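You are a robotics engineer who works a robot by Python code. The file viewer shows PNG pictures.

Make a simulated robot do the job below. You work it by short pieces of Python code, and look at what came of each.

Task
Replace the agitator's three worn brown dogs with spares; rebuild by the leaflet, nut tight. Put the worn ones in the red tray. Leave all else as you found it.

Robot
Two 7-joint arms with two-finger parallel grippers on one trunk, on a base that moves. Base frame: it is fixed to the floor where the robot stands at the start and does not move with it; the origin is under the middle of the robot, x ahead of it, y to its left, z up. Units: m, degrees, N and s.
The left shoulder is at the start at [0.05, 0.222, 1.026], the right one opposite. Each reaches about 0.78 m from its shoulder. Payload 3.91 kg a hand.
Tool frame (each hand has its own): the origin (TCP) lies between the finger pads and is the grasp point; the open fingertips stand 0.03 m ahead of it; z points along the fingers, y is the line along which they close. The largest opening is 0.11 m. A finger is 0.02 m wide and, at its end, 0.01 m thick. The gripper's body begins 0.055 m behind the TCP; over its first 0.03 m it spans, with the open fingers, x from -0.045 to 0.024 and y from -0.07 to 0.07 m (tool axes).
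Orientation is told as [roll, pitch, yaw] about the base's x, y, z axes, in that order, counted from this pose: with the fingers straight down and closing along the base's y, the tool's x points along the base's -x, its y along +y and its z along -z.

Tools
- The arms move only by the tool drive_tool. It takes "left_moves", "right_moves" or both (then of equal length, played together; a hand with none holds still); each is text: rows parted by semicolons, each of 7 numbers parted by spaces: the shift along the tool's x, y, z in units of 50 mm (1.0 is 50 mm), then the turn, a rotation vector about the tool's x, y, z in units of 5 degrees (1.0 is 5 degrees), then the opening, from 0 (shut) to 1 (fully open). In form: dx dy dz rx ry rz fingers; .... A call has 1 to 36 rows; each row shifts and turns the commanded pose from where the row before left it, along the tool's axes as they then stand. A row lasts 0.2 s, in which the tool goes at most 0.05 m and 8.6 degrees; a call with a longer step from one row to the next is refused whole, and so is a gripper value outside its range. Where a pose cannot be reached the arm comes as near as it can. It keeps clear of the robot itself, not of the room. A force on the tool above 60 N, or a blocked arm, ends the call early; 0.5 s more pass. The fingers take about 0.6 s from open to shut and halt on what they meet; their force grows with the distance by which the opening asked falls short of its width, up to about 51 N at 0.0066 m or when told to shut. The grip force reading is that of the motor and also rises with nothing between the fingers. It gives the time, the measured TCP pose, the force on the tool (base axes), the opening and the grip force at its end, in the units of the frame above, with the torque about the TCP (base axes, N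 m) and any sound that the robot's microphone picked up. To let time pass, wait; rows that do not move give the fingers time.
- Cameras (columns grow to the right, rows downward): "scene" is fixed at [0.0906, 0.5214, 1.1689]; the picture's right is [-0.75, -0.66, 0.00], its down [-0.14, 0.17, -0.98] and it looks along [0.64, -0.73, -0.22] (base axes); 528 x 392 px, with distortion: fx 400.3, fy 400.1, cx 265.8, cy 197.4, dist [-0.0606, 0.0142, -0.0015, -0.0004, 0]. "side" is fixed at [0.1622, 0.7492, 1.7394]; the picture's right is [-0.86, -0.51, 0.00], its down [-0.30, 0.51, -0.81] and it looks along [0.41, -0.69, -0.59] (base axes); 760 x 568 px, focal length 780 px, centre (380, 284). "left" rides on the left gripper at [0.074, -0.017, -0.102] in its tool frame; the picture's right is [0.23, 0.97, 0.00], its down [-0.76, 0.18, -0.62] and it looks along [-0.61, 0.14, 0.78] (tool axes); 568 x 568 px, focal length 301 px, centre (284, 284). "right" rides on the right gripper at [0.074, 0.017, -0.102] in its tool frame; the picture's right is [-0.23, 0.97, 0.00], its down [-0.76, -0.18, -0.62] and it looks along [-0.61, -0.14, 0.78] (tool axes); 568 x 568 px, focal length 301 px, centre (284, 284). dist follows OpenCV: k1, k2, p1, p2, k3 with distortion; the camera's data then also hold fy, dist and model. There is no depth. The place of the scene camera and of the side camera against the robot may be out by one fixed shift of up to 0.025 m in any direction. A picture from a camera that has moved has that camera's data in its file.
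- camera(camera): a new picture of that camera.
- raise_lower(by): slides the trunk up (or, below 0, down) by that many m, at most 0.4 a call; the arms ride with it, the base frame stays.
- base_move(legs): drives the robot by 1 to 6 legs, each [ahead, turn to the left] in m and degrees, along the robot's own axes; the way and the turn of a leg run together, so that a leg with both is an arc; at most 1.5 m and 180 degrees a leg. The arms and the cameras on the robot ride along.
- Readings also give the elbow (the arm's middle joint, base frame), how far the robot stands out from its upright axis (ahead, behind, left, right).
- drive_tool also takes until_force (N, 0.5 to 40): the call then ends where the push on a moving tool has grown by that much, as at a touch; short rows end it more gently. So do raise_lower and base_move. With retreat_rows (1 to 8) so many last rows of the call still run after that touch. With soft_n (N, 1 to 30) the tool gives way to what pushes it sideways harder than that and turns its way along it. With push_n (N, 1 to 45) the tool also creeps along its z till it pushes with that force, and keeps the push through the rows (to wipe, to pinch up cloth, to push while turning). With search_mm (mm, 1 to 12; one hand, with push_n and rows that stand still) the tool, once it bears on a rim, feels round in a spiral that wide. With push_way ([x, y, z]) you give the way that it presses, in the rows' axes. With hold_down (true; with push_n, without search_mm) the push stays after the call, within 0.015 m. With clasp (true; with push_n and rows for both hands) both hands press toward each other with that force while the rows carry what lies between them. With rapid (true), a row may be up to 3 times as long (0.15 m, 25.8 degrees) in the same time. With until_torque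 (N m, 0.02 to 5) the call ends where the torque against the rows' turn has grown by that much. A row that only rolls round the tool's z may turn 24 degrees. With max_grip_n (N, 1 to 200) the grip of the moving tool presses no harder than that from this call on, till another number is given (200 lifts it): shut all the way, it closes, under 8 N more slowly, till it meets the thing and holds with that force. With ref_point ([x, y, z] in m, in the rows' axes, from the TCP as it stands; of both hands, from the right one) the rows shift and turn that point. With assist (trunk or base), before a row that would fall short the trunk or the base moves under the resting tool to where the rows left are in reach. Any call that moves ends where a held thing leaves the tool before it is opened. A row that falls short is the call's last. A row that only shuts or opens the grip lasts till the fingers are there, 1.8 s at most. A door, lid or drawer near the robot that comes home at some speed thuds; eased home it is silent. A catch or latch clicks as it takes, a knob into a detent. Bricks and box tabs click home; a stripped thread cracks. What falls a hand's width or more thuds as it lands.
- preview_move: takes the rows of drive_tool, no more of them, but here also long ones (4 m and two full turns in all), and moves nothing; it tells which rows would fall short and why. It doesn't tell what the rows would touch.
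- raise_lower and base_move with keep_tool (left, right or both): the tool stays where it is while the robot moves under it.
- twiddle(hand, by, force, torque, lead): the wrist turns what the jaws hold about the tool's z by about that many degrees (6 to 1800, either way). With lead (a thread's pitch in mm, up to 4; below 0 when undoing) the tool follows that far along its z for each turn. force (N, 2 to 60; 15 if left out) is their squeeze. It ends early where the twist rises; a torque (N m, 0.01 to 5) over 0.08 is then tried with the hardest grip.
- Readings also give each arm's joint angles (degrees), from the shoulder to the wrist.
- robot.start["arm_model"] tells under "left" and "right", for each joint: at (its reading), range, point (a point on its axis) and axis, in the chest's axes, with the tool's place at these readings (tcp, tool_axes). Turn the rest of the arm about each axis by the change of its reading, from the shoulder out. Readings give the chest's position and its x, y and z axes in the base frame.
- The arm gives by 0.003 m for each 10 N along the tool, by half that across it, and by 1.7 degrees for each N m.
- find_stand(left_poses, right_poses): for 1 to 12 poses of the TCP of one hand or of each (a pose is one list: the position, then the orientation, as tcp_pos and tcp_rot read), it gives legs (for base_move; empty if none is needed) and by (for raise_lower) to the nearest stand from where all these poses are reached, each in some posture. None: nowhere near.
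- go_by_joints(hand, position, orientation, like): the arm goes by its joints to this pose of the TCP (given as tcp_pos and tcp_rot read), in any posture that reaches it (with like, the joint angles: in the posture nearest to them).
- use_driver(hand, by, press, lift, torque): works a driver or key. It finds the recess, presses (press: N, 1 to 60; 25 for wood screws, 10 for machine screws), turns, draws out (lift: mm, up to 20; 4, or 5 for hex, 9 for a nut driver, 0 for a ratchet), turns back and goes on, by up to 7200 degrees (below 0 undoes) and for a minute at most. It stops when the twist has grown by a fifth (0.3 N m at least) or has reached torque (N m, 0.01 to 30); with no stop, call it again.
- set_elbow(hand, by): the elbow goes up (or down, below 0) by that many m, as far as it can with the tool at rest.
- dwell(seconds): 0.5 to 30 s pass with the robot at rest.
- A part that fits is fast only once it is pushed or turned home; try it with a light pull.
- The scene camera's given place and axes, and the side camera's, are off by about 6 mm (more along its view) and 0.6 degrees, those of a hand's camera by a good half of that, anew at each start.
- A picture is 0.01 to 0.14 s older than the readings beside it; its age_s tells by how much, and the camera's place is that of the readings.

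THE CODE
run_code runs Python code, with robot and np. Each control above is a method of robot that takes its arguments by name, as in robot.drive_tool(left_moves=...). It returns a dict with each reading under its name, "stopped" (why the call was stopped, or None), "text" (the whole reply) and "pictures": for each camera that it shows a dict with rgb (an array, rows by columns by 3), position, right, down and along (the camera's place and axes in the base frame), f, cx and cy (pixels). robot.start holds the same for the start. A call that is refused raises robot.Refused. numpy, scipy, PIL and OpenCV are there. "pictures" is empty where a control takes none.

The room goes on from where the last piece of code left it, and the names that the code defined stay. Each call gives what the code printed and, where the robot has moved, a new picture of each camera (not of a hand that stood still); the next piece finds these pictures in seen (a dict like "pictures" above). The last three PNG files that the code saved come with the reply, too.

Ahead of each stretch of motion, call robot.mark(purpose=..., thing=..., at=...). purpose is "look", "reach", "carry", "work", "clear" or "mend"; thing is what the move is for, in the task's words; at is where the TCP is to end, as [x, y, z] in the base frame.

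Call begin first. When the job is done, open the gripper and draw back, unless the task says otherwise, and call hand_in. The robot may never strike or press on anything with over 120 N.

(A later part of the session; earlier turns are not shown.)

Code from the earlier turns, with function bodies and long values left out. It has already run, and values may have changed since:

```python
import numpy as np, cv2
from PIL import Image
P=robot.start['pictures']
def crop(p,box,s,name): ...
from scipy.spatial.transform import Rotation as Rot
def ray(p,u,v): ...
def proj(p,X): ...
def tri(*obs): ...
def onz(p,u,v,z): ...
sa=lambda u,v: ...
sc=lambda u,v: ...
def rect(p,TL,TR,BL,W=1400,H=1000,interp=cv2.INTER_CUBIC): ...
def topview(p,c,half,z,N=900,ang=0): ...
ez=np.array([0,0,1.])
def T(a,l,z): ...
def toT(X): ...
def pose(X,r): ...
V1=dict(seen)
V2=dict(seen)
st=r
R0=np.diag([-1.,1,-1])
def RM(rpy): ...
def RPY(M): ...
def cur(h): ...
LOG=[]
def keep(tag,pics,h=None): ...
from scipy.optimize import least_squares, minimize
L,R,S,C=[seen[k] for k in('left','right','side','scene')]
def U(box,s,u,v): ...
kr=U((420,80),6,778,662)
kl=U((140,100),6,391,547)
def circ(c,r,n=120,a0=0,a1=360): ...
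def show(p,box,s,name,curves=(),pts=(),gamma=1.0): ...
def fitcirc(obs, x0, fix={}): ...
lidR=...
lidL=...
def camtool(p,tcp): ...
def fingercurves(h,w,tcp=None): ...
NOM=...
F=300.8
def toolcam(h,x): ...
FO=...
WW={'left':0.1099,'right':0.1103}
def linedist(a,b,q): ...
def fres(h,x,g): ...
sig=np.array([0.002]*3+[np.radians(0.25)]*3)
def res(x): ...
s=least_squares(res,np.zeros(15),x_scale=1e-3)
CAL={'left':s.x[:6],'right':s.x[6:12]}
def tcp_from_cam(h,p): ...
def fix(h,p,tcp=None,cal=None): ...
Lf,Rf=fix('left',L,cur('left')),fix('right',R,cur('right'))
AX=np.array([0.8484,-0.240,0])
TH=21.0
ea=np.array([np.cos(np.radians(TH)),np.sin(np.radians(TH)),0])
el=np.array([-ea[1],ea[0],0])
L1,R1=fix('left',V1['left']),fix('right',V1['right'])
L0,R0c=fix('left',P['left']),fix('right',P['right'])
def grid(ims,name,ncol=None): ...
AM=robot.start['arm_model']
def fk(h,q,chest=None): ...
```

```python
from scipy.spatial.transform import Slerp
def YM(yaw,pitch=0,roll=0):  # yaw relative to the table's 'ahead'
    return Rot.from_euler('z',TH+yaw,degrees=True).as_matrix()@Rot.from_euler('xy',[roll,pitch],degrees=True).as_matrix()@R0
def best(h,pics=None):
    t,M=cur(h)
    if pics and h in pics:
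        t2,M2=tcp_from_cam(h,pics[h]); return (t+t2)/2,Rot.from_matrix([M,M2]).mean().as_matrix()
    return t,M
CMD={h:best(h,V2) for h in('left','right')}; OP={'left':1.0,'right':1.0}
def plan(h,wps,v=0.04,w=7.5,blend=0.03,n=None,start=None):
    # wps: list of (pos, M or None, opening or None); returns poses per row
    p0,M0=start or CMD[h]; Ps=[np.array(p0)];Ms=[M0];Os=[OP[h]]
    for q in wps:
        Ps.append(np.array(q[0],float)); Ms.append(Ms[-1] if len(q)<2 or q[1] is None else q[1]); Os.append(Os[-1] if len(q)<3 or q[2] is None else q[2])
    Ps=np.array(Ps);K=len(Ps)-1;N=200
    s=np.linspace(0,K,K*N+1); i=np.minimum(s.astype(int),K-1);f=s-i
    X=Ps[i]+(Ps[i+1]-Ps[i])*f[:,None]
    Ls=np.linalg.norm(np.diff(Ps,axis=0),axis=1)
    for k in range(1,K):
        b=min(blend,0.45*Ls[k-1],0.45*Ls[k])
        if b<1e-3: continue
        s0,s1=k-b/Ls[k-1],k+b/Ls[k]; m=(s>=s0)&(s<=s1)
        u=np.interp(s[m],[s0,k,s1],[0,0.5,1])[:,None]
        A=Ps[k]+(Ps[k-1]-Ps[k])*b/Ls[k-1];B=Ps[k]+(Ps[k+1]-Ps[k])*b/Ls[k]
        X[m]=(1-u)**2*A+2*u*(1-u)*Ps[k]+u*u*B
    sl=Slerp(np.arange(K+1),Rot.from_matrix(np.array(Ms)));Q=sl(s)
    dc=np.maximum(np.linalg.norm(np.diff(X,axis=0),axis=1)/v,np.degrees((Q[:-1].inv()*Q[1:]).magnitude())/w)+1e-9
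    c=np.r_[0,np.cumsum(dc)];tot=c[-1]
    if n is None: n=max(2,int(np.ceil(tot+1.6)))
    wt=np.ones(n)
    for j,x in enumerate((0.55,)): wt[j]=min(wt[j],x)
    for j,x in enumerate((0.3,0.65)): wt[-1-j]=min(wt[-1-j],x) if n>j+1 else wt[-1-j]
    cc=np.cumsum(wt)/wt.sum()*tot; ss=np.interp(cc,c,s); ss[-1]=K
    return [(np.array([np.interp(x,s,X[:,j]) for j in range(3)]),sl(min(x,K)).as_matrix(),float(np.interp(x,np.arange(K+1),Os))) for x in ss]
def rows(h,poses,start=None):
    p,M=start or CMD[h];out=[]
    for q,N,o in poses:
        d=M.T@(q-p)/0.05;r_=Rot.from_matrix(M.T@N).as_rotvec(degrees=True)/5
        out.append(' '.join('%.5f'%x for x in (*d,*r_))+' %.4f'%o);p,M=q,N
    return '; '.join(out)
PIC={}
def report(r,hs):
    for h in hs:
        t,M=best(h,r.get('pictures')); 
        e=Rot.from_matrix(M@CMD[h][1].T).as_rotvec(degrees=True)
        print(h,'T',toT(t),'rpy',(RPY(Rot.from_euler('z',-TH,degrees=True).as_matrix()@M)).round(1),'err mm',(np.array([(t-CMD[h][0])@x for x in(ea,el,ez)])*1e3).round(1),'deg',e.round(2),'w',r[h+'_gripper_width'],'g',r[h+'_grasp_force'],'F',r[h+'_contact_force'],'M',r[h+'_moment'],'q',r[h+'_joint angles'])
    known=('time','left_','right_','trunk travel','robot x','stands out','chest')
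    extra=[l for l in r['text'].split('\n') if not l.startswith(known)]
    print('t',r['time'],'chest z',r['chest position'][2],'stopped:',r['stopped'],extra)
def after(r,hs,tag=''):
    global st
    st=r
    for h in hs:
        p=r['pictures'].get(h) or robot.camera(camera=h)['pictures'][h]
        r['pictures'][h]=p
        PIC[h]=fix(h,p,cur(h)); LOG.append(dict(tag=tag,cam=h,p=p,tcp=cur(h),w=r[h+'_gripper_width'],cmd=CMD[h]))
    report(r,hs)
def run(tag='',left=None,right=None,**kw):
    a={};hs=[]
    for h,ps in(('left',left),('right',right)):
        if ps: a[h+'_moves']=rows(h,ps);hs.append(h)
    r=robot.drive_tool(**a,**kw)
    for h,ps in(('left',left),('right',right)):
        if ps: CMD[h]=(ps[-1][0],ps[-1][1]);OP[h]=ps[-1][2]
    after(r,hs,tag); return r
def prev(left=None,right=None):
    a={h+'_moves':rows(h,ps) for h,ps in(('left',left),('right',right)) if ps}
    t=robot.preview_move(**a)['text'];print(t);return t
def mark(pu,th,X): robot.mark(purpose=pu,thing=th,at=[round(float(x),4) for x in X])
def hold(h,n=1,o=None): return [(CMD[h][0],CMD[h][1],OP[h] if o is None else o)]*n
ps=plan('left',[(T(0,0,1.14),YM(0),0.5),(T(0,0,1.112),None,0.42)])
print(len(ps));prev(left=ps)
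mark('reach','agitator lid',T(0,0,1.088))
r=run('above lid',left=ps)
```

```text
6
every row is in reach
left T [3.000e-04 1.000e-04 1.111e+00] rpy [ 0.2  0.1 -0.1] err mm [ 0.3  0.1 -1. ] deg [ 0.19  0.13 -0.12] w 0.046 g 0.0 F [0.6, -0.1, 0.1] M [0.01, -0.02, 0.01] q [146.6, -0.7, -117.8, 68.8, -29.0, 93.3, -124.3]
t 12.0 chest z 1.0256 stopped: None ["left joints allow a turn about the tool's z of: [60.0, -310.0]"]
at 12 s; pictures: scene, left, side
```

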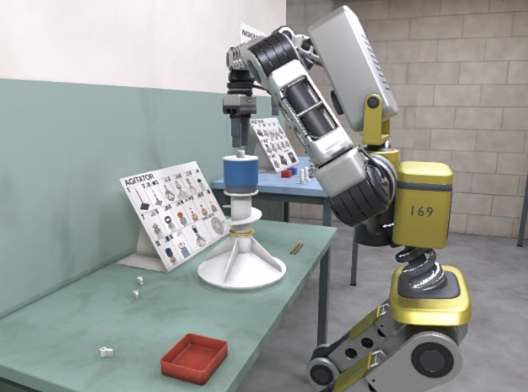

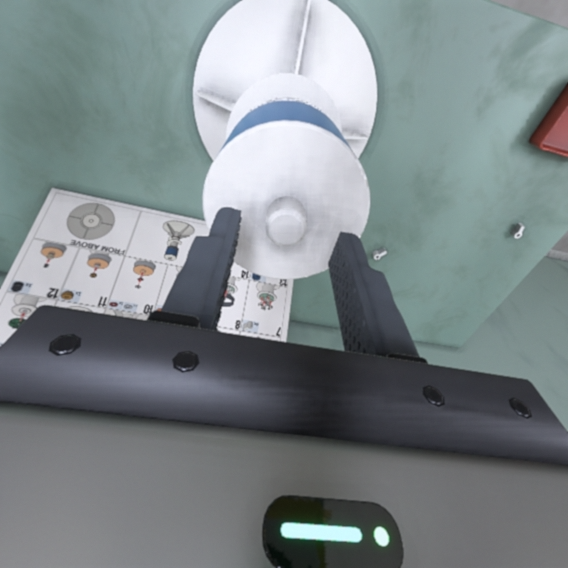

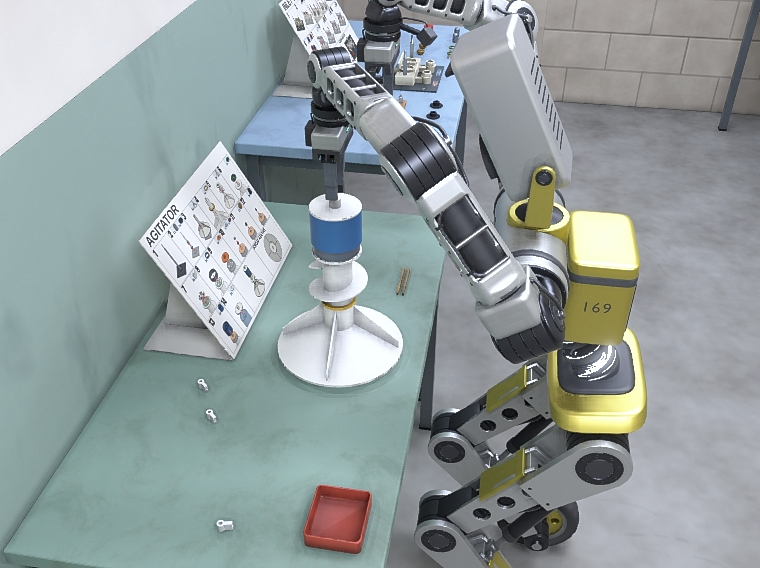

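```python
def snap(h):
    p=robot.camera(camera=h)['pictures'][h]; PIC[h]=fix(h,p,cur(h)); return PIC[h]
Rn=snap('right');Ln=PIC['left']
cv=[circ(T(0,0,1.0535),0.047),circ(T(0,0,1.069),0.011)]+fingercurves('left',0.046+0.0027,Ln['tcp'])
grid([show(Ln,(190,100,390,330),4,None,cv),show(Rn,(420,80,568,310),4,None,cv)],'a.png')
```

```text
at 12 s; pictures: a.png
```

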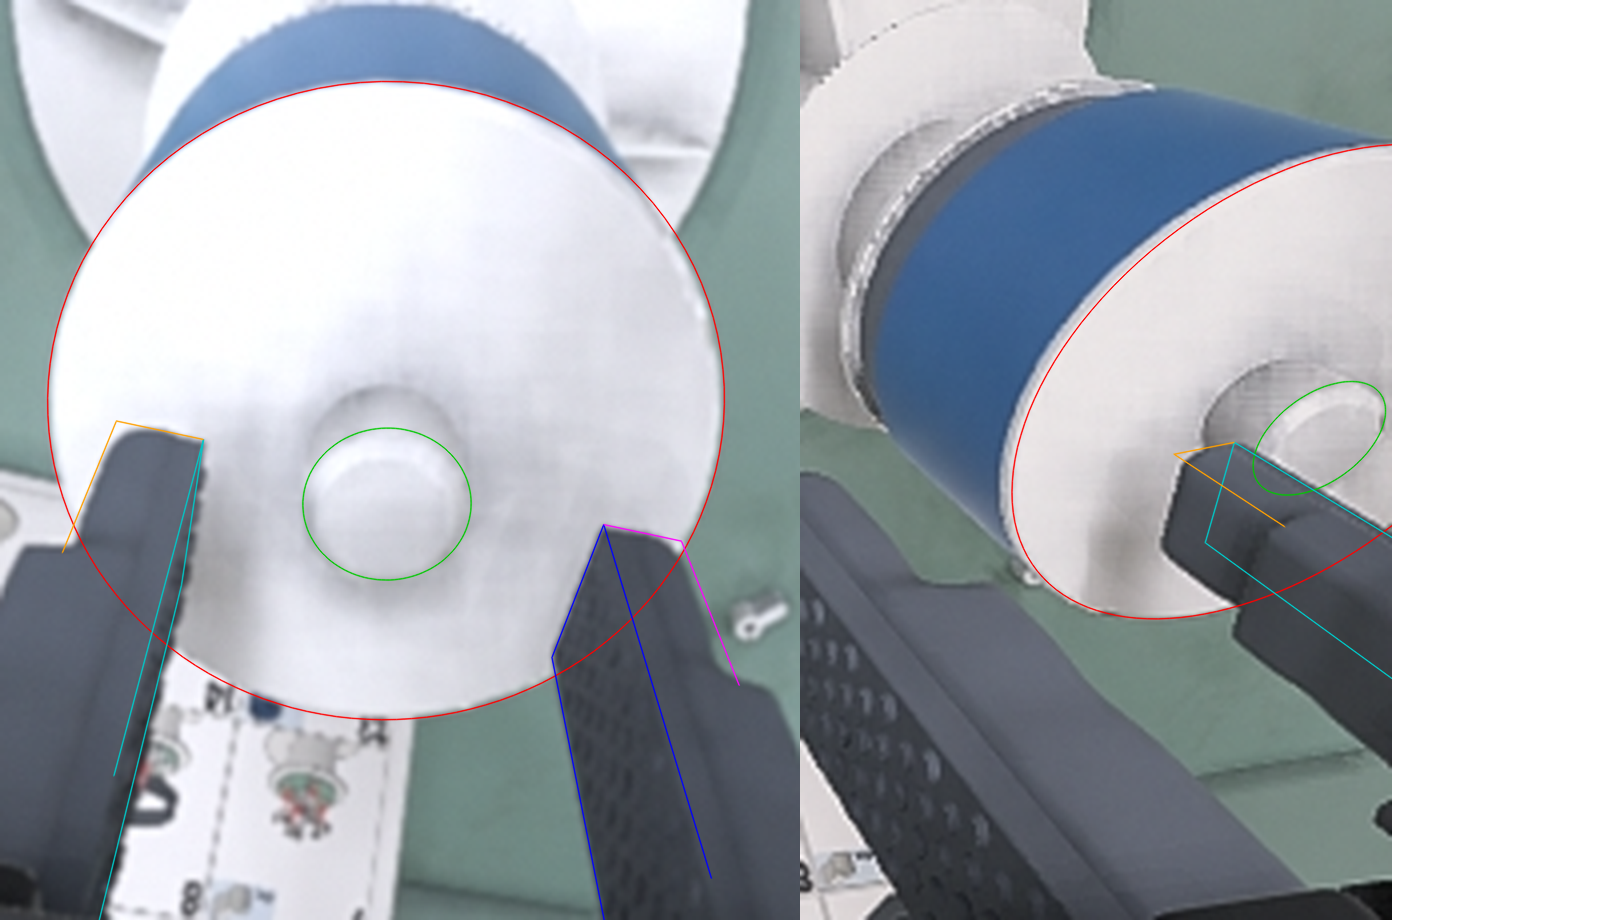

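```python
ps=plan('left',[(T(0,0,1.0875),None,0.33)],v=0.02)
ps+= [(ps[-1][0],ps[-1][1],0.0)]
r=run('grip lid',left=ps,max_grip_n=20)
LIDGRIP=best('left',r['pictures'])
mark('carry','agitator lid',T(-0.09,0.225,0.76))
ps=plan('left',[(T(0,0,1.125),)],v=0.015)
r=run('lift lid',left=ps)
Rn=snap('right'); show(Rn,(400,60,568,310),4,'a.png')
```

```text
left T [-1.0000e-04 -1.0000e-04  1.0874e+00] rpy [ 0.2  0.  -0.1] err mm [-0.1 -0.1 -0.1] deg [ 0.14  0.06 -0.06] w 0.0208 g 18.2 F [0.7, 0.3, 0.0] M [0.01, -0.01, 0.01] q [146.3, 0.0, -119.5, 73.6, -29.0, 88.6, -123.6]
t 14.1 chest z 1.026 stopped: None ["left joints allow a turn about the tool's z of: [60.0, -310.0]"]
left T [-5.000e-04 -9.000e-04  1.124e+00] rpy [ 0.2  0.  -0. ] err mm [-0.5 -0.9 -1. ] deg [ 0.15  0.09 -0.04] w 0.0208 g 18.5 F [0.2, 0.8, -1.7] M [0.01, 0.03, 0.01] q [146.9, -1.2, -117.5, 66.0, -28.6, 95.6, -124.9]
t 15.5 chest z 1.026 stopped: None ["left joints allow a turn about the tool's z of: [60.0, -310.0]"]
at 15 s; pictures: scene, left, side, a.png
```

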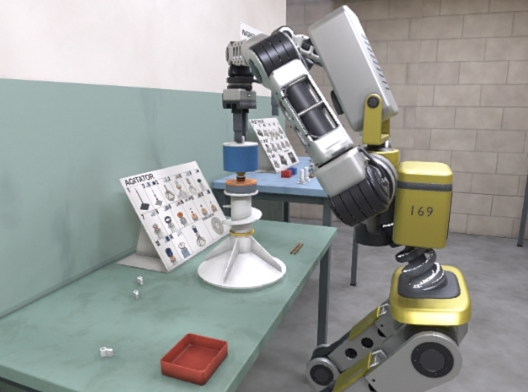

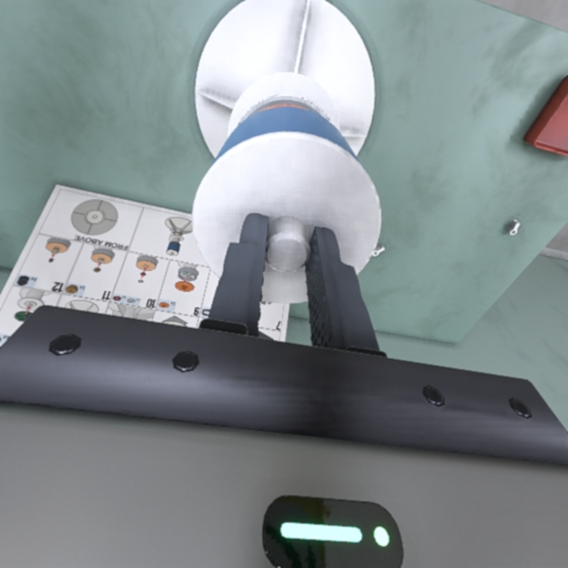

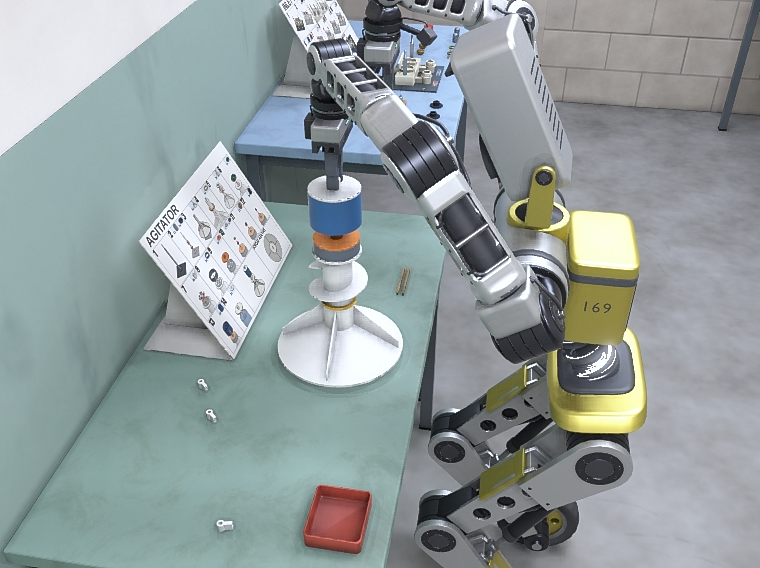

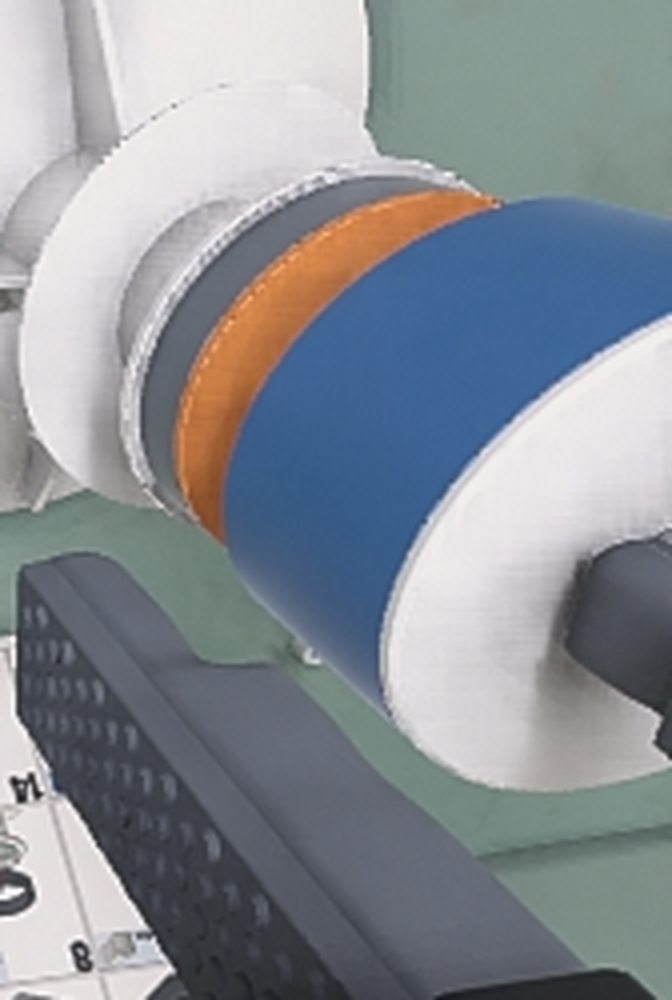

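```python
grid([show(seen['scene'],(210,125,275,215),10,None),show(seen['side'],(295,165,380,280),8,None)],'a.png')
print(robot.dwell.__doc__ if hasattr(robot.dwell,'__doc__') else '')
print(r['text'])
```

```text
None
time: 15.5
left_tcp_pos: [0.8478, -0.2405, 1.1238]
left_tcp_rot: [0.2, 0.0, 20.9]
left_contact_force: [0.2, 0.8, -1.7]
left_moment: [0.01, 0.03, 0.01]
left_gripper_width: 0.0208
left_grasp_force: 18.5
left_joint angles: [146.9, -1.2, -117.5, 66.0, -28.6, 95.6, -124.9]
left_elbow: [0.6033, -0.0909, 1.2688]
right_tcp_pos: [0.8696, -0.4379, 1.1892]
right_tcp_rot: [0.0, 0.0, 21.1]
right_contact_force: [-0.1, -0.5, 0.8]
right_moment: [0.0, 0.04, 0.0]
right_gripper_width: 0.1103
right_grasp_force: 0.1
right_joint angles: [-12.0, 146.5, 47.3, 85.8, 146.8, -108.3, 37.1]
right_elbow: [0.7182, -0.6592, 1.2737]
left joints allow a turn about the tool's z of: [60.0, -310.0]
trunk travel left (down, up): [-0.268, 0.215]
robot x, y, heading: [0.4736, -0.3519, 21.1]
stands out: [0.437, 0.293, 0.293, 0.449]
chest position: [0.4746, -0.3536, 1.026]
chest axes: [[0.9322, 0.362, -0.0001], [-0.362, 0.9322, 0.0], [0.0001, 0.0, 1.0]]
at 15 s; pictures: a.png
```

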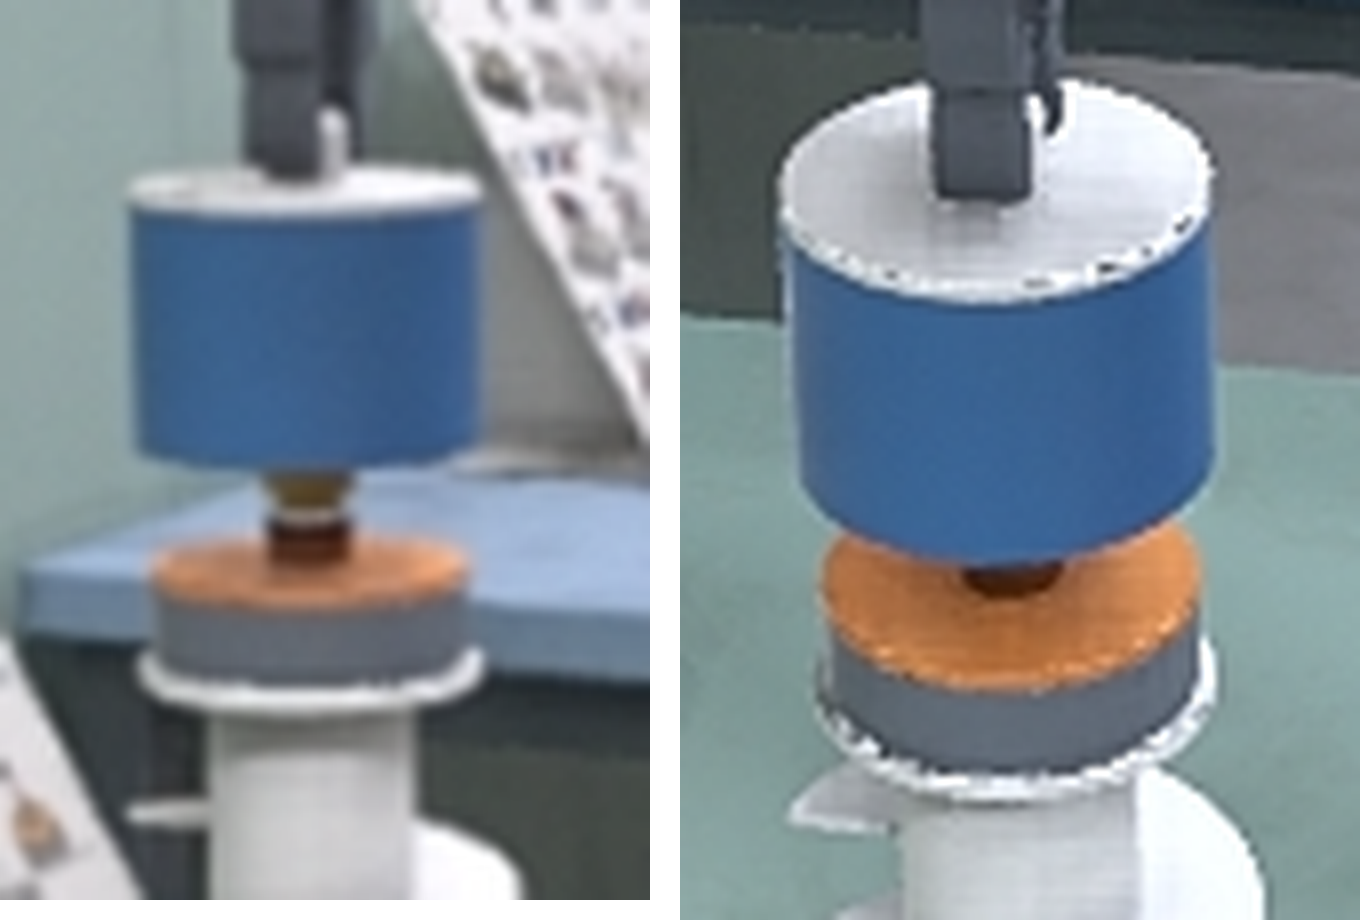

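```python
CUP=(-0.03,0.25)
mark('carry','agitator cup with lid',T(*CUP,0.822))
ps=plan('left',[(T(0,0,1.178),),(T(0,0.12,1.178),),(T(*CUP,1.03),),(T(*CUP,0.836),)],v=0.035,blend=0.015)
print(len(ps),[toT(p[0]) for p in ps[:6]]);t=prev(left=ps)
assert t.startswith('every row')
r=run('cup over table',left=ps)
Rn=snap('right'); show(Rn,(400,60,568,260),5,'a.png')
```

```text
18 [array([0.    , 0.    , 1.1436]), array([0.    , 0.0055, 1.1756]), array([0.    , 0.0388, 1.178 ]), array([0.    , 0.0726, 1.178 ]), array([-0.    ,  0.1064,  1.178 ]), array([-0.0033,  0.1343,  1.1617])]
every row is in reach
left T [-0.0298  0.2496  0.8369] rpy [ 0.2 -0.1 -0.1] err mm [ 0.2 -0.4  0.9] deg [ 0.21 -0.02 -0.08] w 0.0208 g 18.1 F [-0.3, -0.2, -0.4] M [-0.01, -0.04, -0.03] q [119.6, 54.7, -124.7, 123.9, -81.3, 73.0, -117.5]
t 19.4 chest z 1.0252 stopped: None ["left joints allow a turn about the tool's z of: [50.0, -290.0]"]
at 19 s; pictures: scene, left, side, a.png
```

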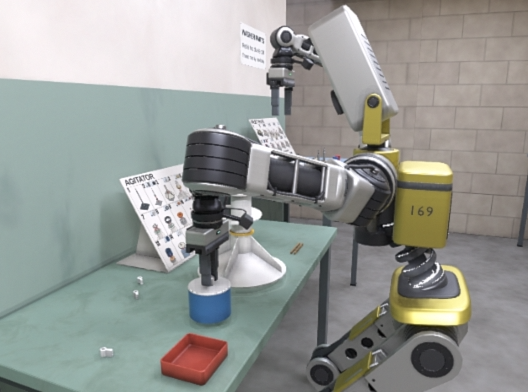

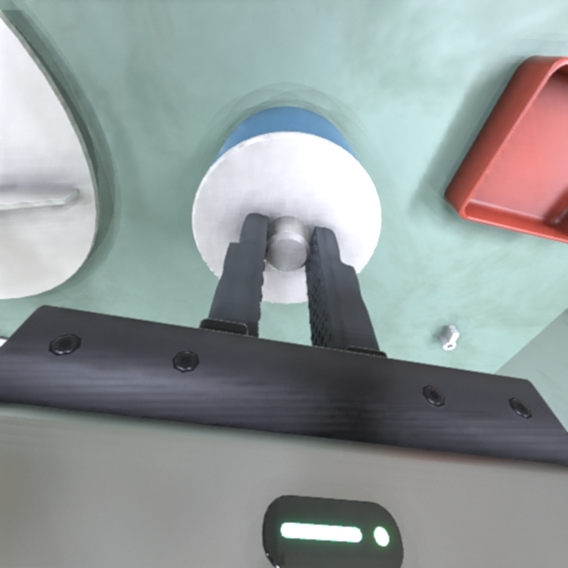

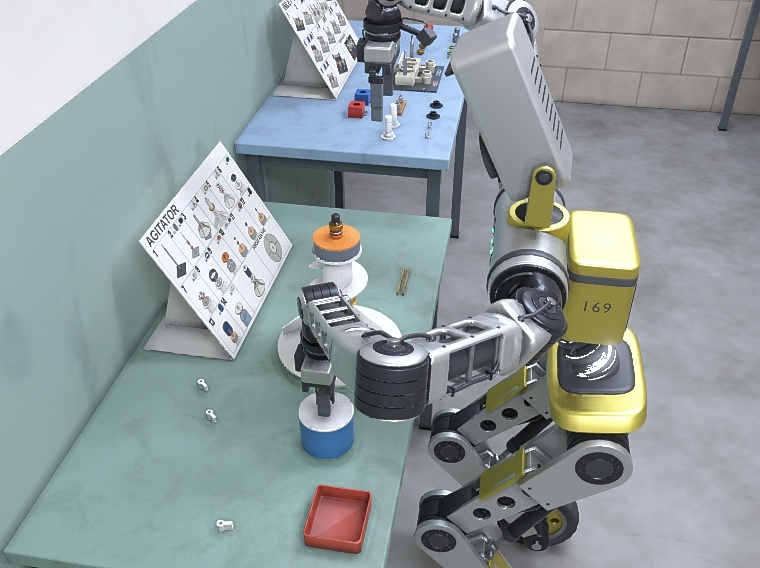

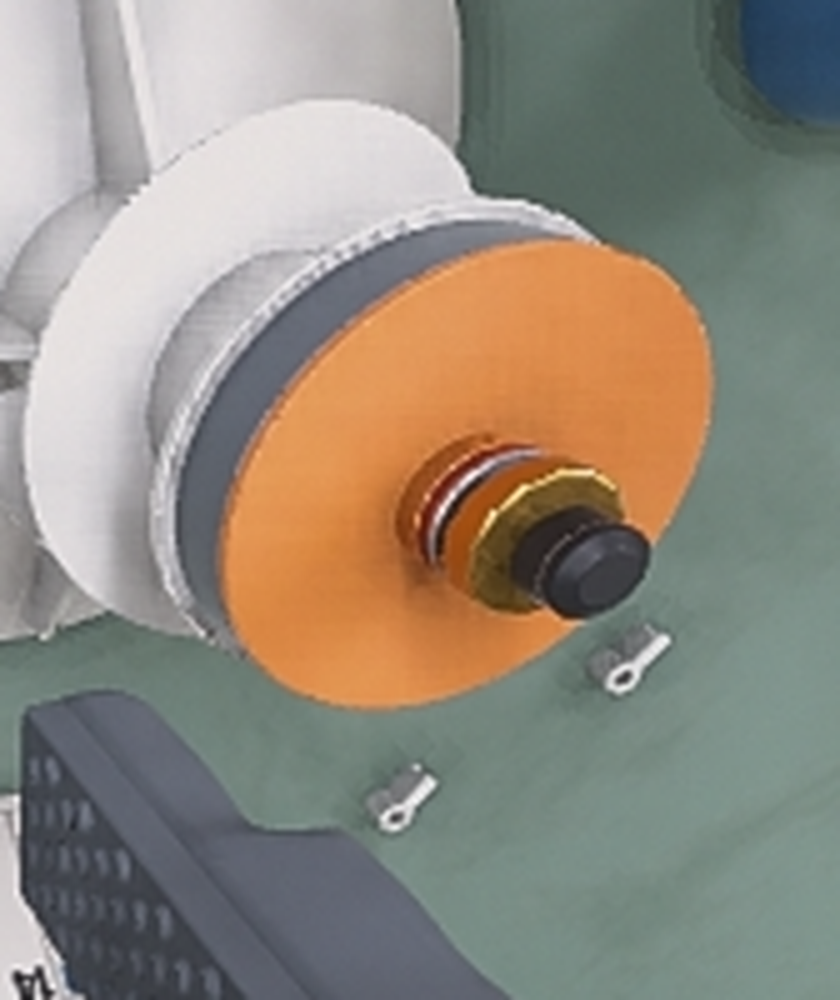

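```python
STACK0=Rn
def resync(h,r):
    CMD[h]=best(h,r['pictures'])
def touch(h,d,force=3,step=0.004,tag='touch',**kw):
    p,M=CMD[h];d=np.array(d,float);n=int(np.ceil(np.linalg.norm(d)/step))
    ps=[(p+d*(i+1)/n,M,OP[h]) for i in range(n)]
    r=run(tag,**{h:ps},until_force=force,**kw)
    if r['stopped']:
        t,_=best(h,r['pictures']); u=d/np.linalg.norm(d)
        CMD[h]=(p+u*((t-p)@u),M)
    return r
r=touch('left',(0,0,-0.026),3,0.003)
```

```text
left T [-0.0292  0.2501  0.8232] rpy [ 0.2 -0.  -0.1] err mm [ 0.8  0.1 13.2] deg [ 0.19  0.02 -0.07] w 0.0208 g 18.4 F [-1.0, -0.6, 0.3] M [0.06, 0.03, 0.03] q [117.9, 54.5, -125.3, 123.8, -83.2, 71.7, -116.9]
t 21.1 chest z 1.0251 stopped: stopped in row 6 (left hand): the force on the tool changed by as much as was asked; the commanded pose now lies on the row's line, as far along as the tool got ["left joints allow a turn about the tool's z of: [50.0, -290.0]", "stopped in row 6 (left hand): the force on the tool changed by as much as was asked; the commanded pose now lies on the row's line, as far along as the tool got"]
at 21 s; pictures: scene, left, side
```

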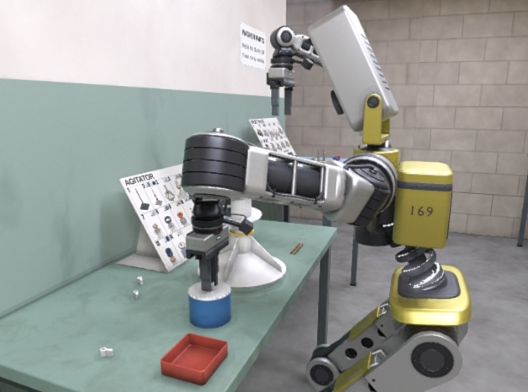

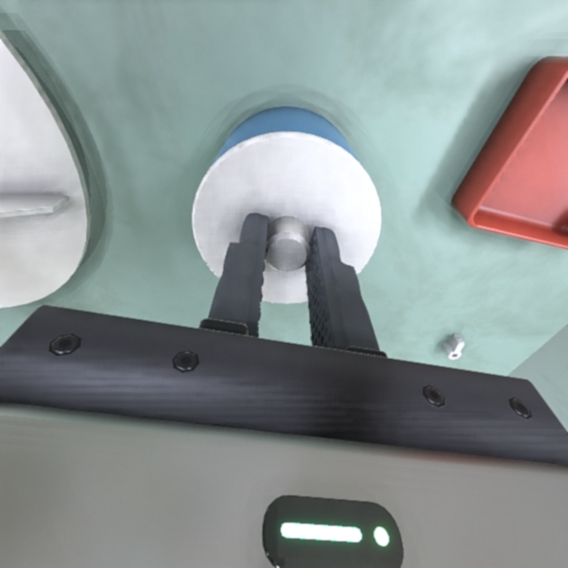

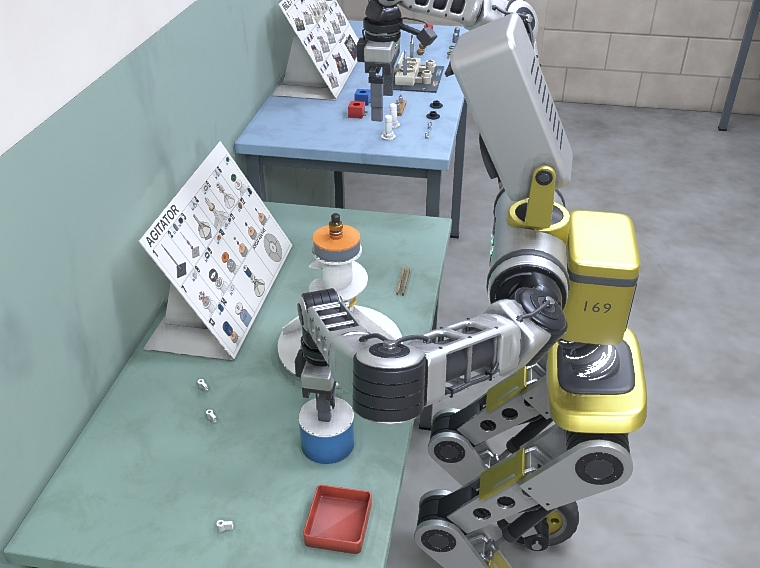

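```python
CUPSET=CMD['left']
B=(400,60)
def ax(p,B,s,pts,z0=1.0,r0=0.02,free=False):
    return fitcirc([(p,[U(B,s,*q) for q in pts])],[AX[0],AX[1],z0,r0],{} if free else {0:AX[0],1:AX[1]})
print('disc',ax(STACK0,B,5,[(570,240),(650,260),(700,315),(712,390),(690,480),(480,685),(380,709),(280,685),(228,610),(235,500),(300,385),(400,298),(480,257)]))
print('cap top',ax(STACK0,B,5,[(610,523),(648,550),(630,598),(580,618),(547,592),(562,548)],1.04,0.007))
print('nut top',ax(STACK0,B,5,[(570,468),(620,495),(510,490),(470,555),(485,605)],1.02,0.012))
grid([show(STACK0,(470,135,540,195),12,None),show(seen['side'],(315,205,360,250),16,None)],'a.png')
Image.fromarray(rect(STACK0,T(0.348,0.07,0.983),T(0.345,-0.348,0.983),T(0.1977,0.0726,0.7254))).save('b.png')
```

```text
disc (array([ 0.8484, -0.24  ,  0.9894,  0.043 ]), 0.00054)
cap top (array([ 0.8484, -0.24  ,  1.0325,  0.0083]), 0.0006)
nut top (array([ 0.8484, -0.24  ,  1.0163,  0.0125]), 0.00039)
at 21 s; pictures: a.png, b.png
```

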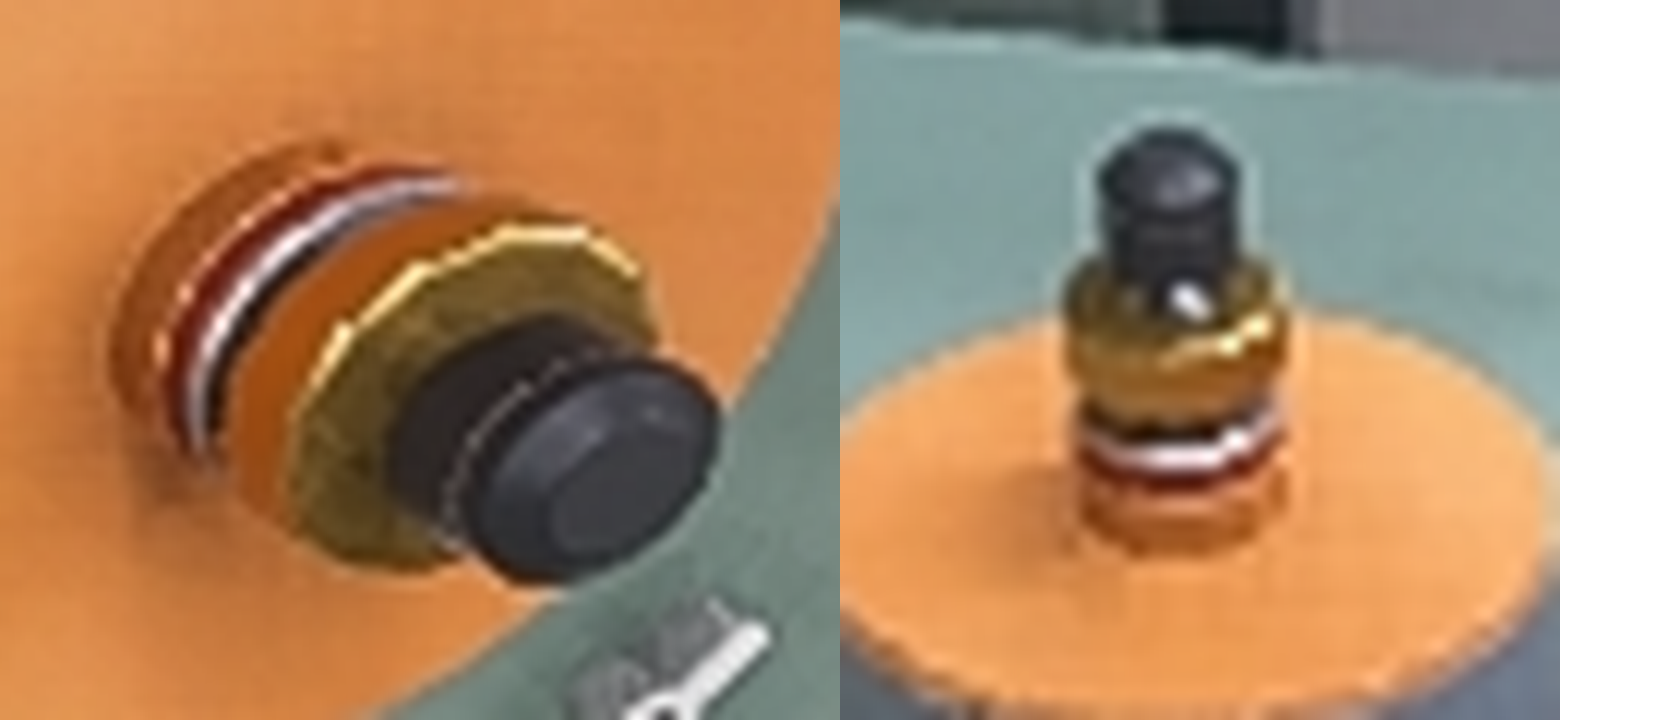

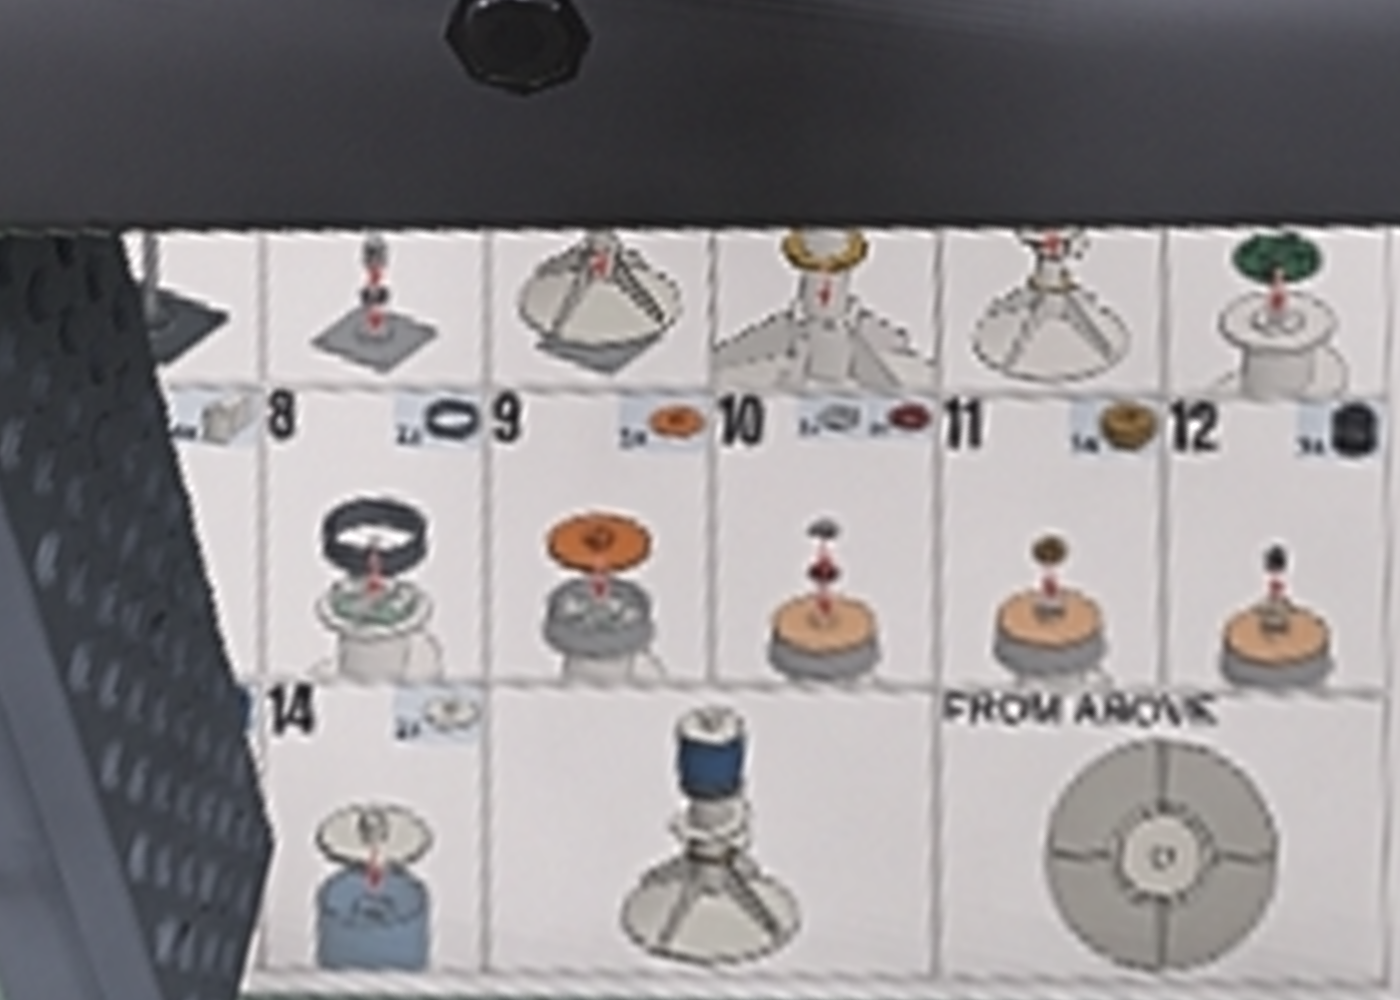

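```python
def camat(h,t,M):
    c=toolcam(h,CAL[h]); return dict(position=t+M@c['position'],right=M@c['right'],down=M@c['down'],along=M@c['along'],f=F,cx=283.5,cy=283.5)
for a,l,z,y in [(-0.06,0.22,1.13,-15),(-0.06,0.22,1.13,-25),(-0.02,0.22,1.12,-30),(-0.02,0.22,1.12,-40)]:
    print(a,l,z,y,proj(camat('left',T(a,l,z),YM(y)),T(0,0,1.0)))
mark('clear','agitator cup with lid',T(*CUP,0.86))
r=run('release cup',left=hold('left',1,0.4))
LW=(T(-0.03,0.22,1.12),YM(-25))
n=15
pl=plan('left',[(T(*CUP,0.88),),(*LW,0.3)],n=n)
pr=plan('right',[(T(0,-0.02,1.13),YM(80),0.45),(T(0,0,1.082),YM(90),0.33)],n=n)
mark('reach','black cap',T(0,0,1.05))
t=prev(left=pl,right=pr); assert t.startswith('every row')
r=run('above cap',left=pl,right=pr)
```

```text
-0.06 0.22 1.13 -15 [ 41.61124218 248.21626776]
-0.06 0.22 1.13 -25 [ 76.07581605 280.73504458]
-0.02 0.22 1.12 -30 [ 58.05480691 269.14658397]
-0.02 0.22 1.12 -40 [ 92.5902382  297.86083271]
left T [-0.0297  0.2506  0.8241] rpy [ 0.2 -0.  -0.1] err mm [0.3 0.6 0.8] deg [ 0.19  0.04 -0.06] w 0.0438 g 0.1 F [0.0, 0.5, -0.2] M [0.02, 0.0, -0.01] q [117.9, 54.7, -125.3, 123.9, -83.2, 71.8, -117.1]
t 21.8 chest z 1.0251 stopped: None ["left joints allow a turn about the tool's z of: [50.0, -290.0]"]
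right hand would fall short: row 6, 7, 8, 9, 10, 11, 12, 13 (row 6: joint 2, 6 at its end (1 is at the shoulder); short by 0.01 m and 3.0 degrees; another posture of the arm reaches the last pose; with assist the robot looks for a place from which the rows are in reach)
Traceback (most recent call last):
  File "code22", line 13, in <module>
    t=prev(left=pl,right=pr); assert t.startswith('every row')
                                     ~~~~~~~~~~~~^^^^^^^^^^^^^
AssertionError
at 22 s; pictures: scene, left, side
```

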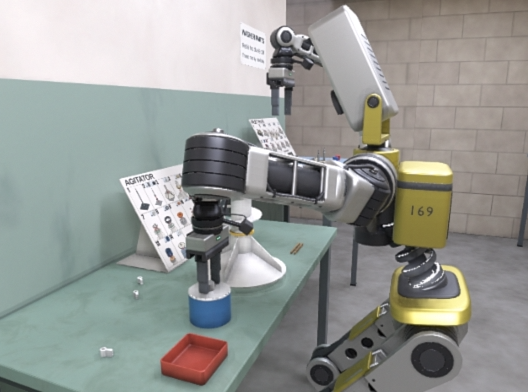

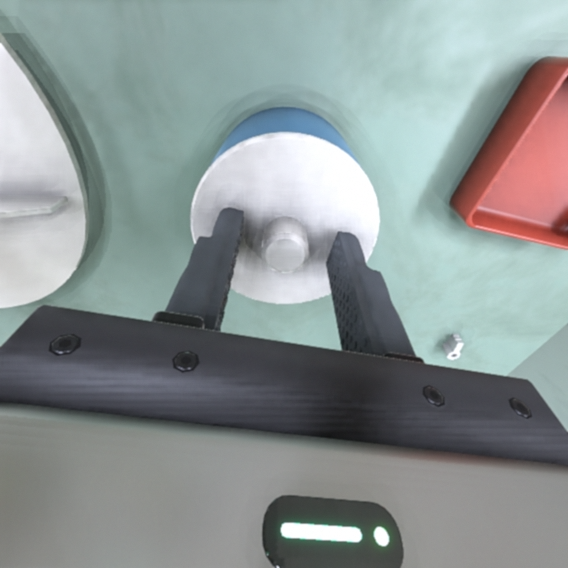

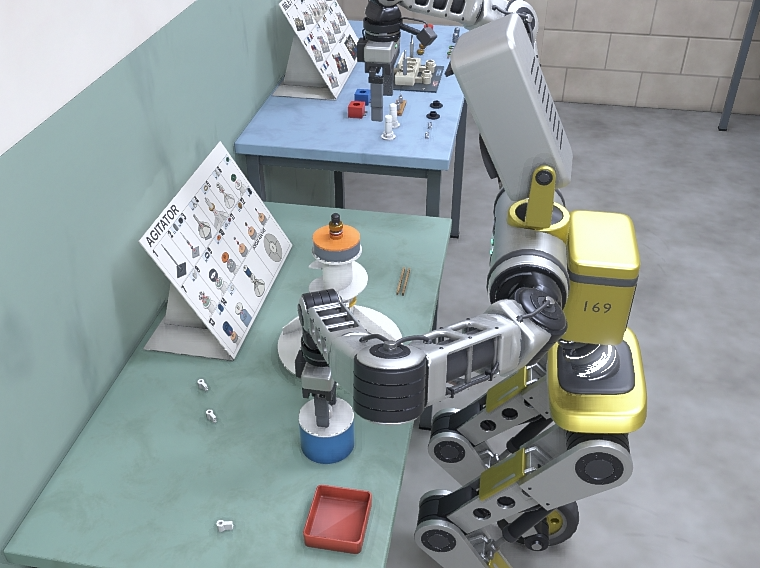

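```python
def ik(h,X,M,q0,chest=None,wq=1e-4):
    rg=np.array(AM[h]['range'],float)
    def f(q):
        t,N,_=fk(h,q,chest); return np.r_[t-X,0.2*Rot.from_matrix(N@M.T).as_rotvec(),wq*np.radians(q-q0)]
    s=least_squares(f,np.clip(q0,rg[:,0]+1,rg[:,1]-1),bounds=(rg[:,0],rg[:,1]))
    return s.x,np.linalg.norm(s.fun[:6])
rng=np.random.default_rng(0);rg=np.array(AM['right']['range'],float)
sol=[]
for i in range(60):
    q,e=ik('right',T(0,0,1.082),YM(90),rng.uniform(rg[:,0],rg[:,1]))
    if e<5e-4: sol.append(q)
for q in sorted(sol,key=lambda q:(np.sign(q[5]),q[0])): print(q.round(0),toT(fk('right',q)[2][3]))
print(st['right_joint angles'])
```

```text
[ 113.   14.  -71.   84.  111. -115.  -12.] [-0.0713 -0.2486  1.1437]
[ 113.   14.  -71.   84.  111. -115.  -12.] [-0.0713 -0.2486  1.1437]
[ 113.   14.  -71.   84.  111. -115.  -12.] [-0.0713 -0.2486  1.1437]
[ 113.   14.  -71.   84.  111. -115.  -12.] [-0.0713 -0.2486  1.1437]
[ 113.   14.  -71.   84.  111. -115.  -12.] [-0.0713 -0.2486  1.1437]
[ 113.   14.  -71.   84.  111. -115.  -12.] [-0.0713 -0.2486  1.1437]
[ 134.   16. -102.   84.  132.  -97.  -24.] [-0.1275 -0.2549  1.2259]
[113.  14. -71.  84. -69. 115. 168.] [-0.0713 -0.2485  1.1437]
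[113.  14. -71.  84. -69. 115. 168.] [-0.0713 -0.2485  1.1437]
[122.  16. -85.  84. -60. 106. 164.] [-0.0942 -0.2577  1.1824]
[ 143.   13. -113.   84.  -39.   91.  150.] [-0.1545 -0.2432  1.2538]
[ 149.   10. -123.   84.  -30.   86.  144.] [-0.1789 -0.2265  1.2744]
[ 163.   -4. -147.   84.   -5.   80.  124.] [-0.2387 -0.1592  1.3038]
[ 163.   -4. -147.   84.   -5.   80.  124.] [-0.2387 -0.1592  1.3038]
[-12.0, 146.5, 47.3, 85.9, 146.8, -108.3, 37.1]
at 22 s; pictures: none, as the robot has not moved
```

```python
q0=np.array(st['right_joint angles'])
for X,y in [(T(0,0,1.13),90),(T(-0.01,-0.06,1.15),70)]:
    q1,e=ik('right',X,YM(y),np.array([150,16,-122,76,146,-97,-25.]));print(q1.round(0),e)
    for f in np.linspace(0,1,11):
        t,M,pts=fk('right',q0+(q1-q0)*f);print(round(f,1),toT(t),M[:,2].round(2),toT(pts[3]))
```

```text
[ 147.   10. -116.   75.  146.  -97.  -35.] 1.4136066678630422e-08
0.0 [-0.052  -0.192   1.1891] [ 0. -0. -1.] [-0.2722 -0.3453  1.2729]
0.1 [-0.0742 -0.2959  1.2078] [ 0.06  0.26 -0.96] [-0.3359 -0.4048  1.2357]
0.2 [-0.0934 -0.374   1.1863] [ 0.08  0.52 -0.85] [-0.371  -0.4511  1.1723]
0.3 [-0.0877 -0.4107  1.1417] [ 0.03  0.72 -0.69] [-0.3683 -0.4806  1.1009]
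0.4 [-0.0544 -0.3993  1.1009] [-0.09  0.85 -0.52] [-0.3292 -0.4912  1.0422]
0.5 [-0.0098 -0.3438  1.0835] [-0.27  0.87 -0.42] [-0.2655 -0.4823  1.013 ]
0.6 [ 0.0234 -0.2582  1.0912] [-0.44  0.79 -0.43] [-0.196  -0.4551  1.0218]
0.7 [ 0.0317 -0.1626  1.1098] [-0.54  0.63 -0.55] [-0.1406 -0.4121  1.0662]
0.8 [ 0.0195 -0.0781  1.1224] [-0.51  0.43 -0.75] [-0.1149 -0.357   1.1342]
0.9 [ 0.0041 -0.0213  1.1246] [-0.31  0.21 -0.92] [-0.1262 -0.2937  1.2081]
1.0 [-0.   -0.    1.13] [-0. -0. -1.] [-0.1719 -0.2265  1.2697]
[ 154.   18. -122.   80.  148.  -99.  -21.] 1.0372230255443834e-08
0.0 [-0.052  -0.192   1.1891] [ 0. -0. -1.] [-0.2722 -0.3453  1.2729]
0.1 [-0.0773 -0.2941  1.2082] [ 0.06  0.24 -0.97] [-0.3384 -0.4021  1.2384]
0.2 [-0.1    -0.3707  1.1884] [ 0.08  0.49 -0.87] [-0.3766 -0.4472  1.1776]
0.3 [-0.0985 -0.4074  1.1459] [ 0.04  0.7  -0.71] [-0.3776 -0.4774  1.1084]
0.4 [-0.0697 -0.3988  1.1067] [-0.08  0.82 -0.56] [-0.3425 -0.4907  1.0512]
0.5 [-0.0291 -0.3492  1.0897] [-0.26  0.85 -0.47] [-0.2828 -0.4864  1.0227]
0.6 [ 0.0022 -0.2725  1.0963] [-0.42  0.77 -0.48] [-0.2169 -0.4655  1.0315]
0.7 [ 0.012  -0.1878  1.1137] [-0.51  0.62 -0.6 ] [-0.1645 -0.4299  1.0754]
0.8 [ 0.0044 -0.1152  1.1273] [-0.47  0.42 -0.78] [-0.1411 -0.3827  1.143 ]
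0.9 [-0.0062 -0.0702  1.135 ] [-0.29  0.21 -0.94] [-0.1543 -0.3272  1.2171]
1.0 [-0.01 -0.06  1.15] [-0. -0. -1.] [-0.2023 -0.2668  1.2797]
at 22 s; pictures: none, as the robot has not moved
```

```python
LW=(T(-0.04,0.22,1.12),YM(-28))
mark('clear','agitator cup with lid',LW[0])
pl=plan('left',[(T(*CUP,0.88),),(*LW,0.3)])
r=run('left waits',left=pl)
mark('reach','black cap',T(0,0,1.05))
X,M=T(0,0,1.125),YM(90)
q1,e=ik('right',X,M,np.array([150,16,-122,76,146,-97,-25.]))
r=robot.go_by_joints(hand='right',position=[float(x) for x in X],orientation=[float(x) for x in RPY(M)],like=[float(x) for x in q1])
CMD['right']=(X,M); after(r,['right'],'right over axis')
```

```text
left T [-0.0406  0.2208  1.1211] rpy [ -0.1  -0.2 -27.9] err mm [-0.6  0.8  1.1] deg [-0.13 -0.15  0.12] w 0.0377 g 0.0 F [-0.5, -0.5, 0.3] M [0.03, 0.02, -0.01] q [141.8, 43.1, -101.1, 98.0, -48.6, 108.7, -149.9]
t 24.7 chest z 1.025 stopped: None ["left joints allow a turn about the tool's z of: [20.0, -340.0]"]
Traceback (most recent call last):
  File "code25", line 9, in <module>
    r=robot.go_by_joints(hand='right',position=[float(x) for x in X],orientation=[float(x) for x in RPY(M)],like=[float(x) for x in q1])
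Refused: it found no way there; nothing moved
at 25 s; pictures: scene, left, side
```

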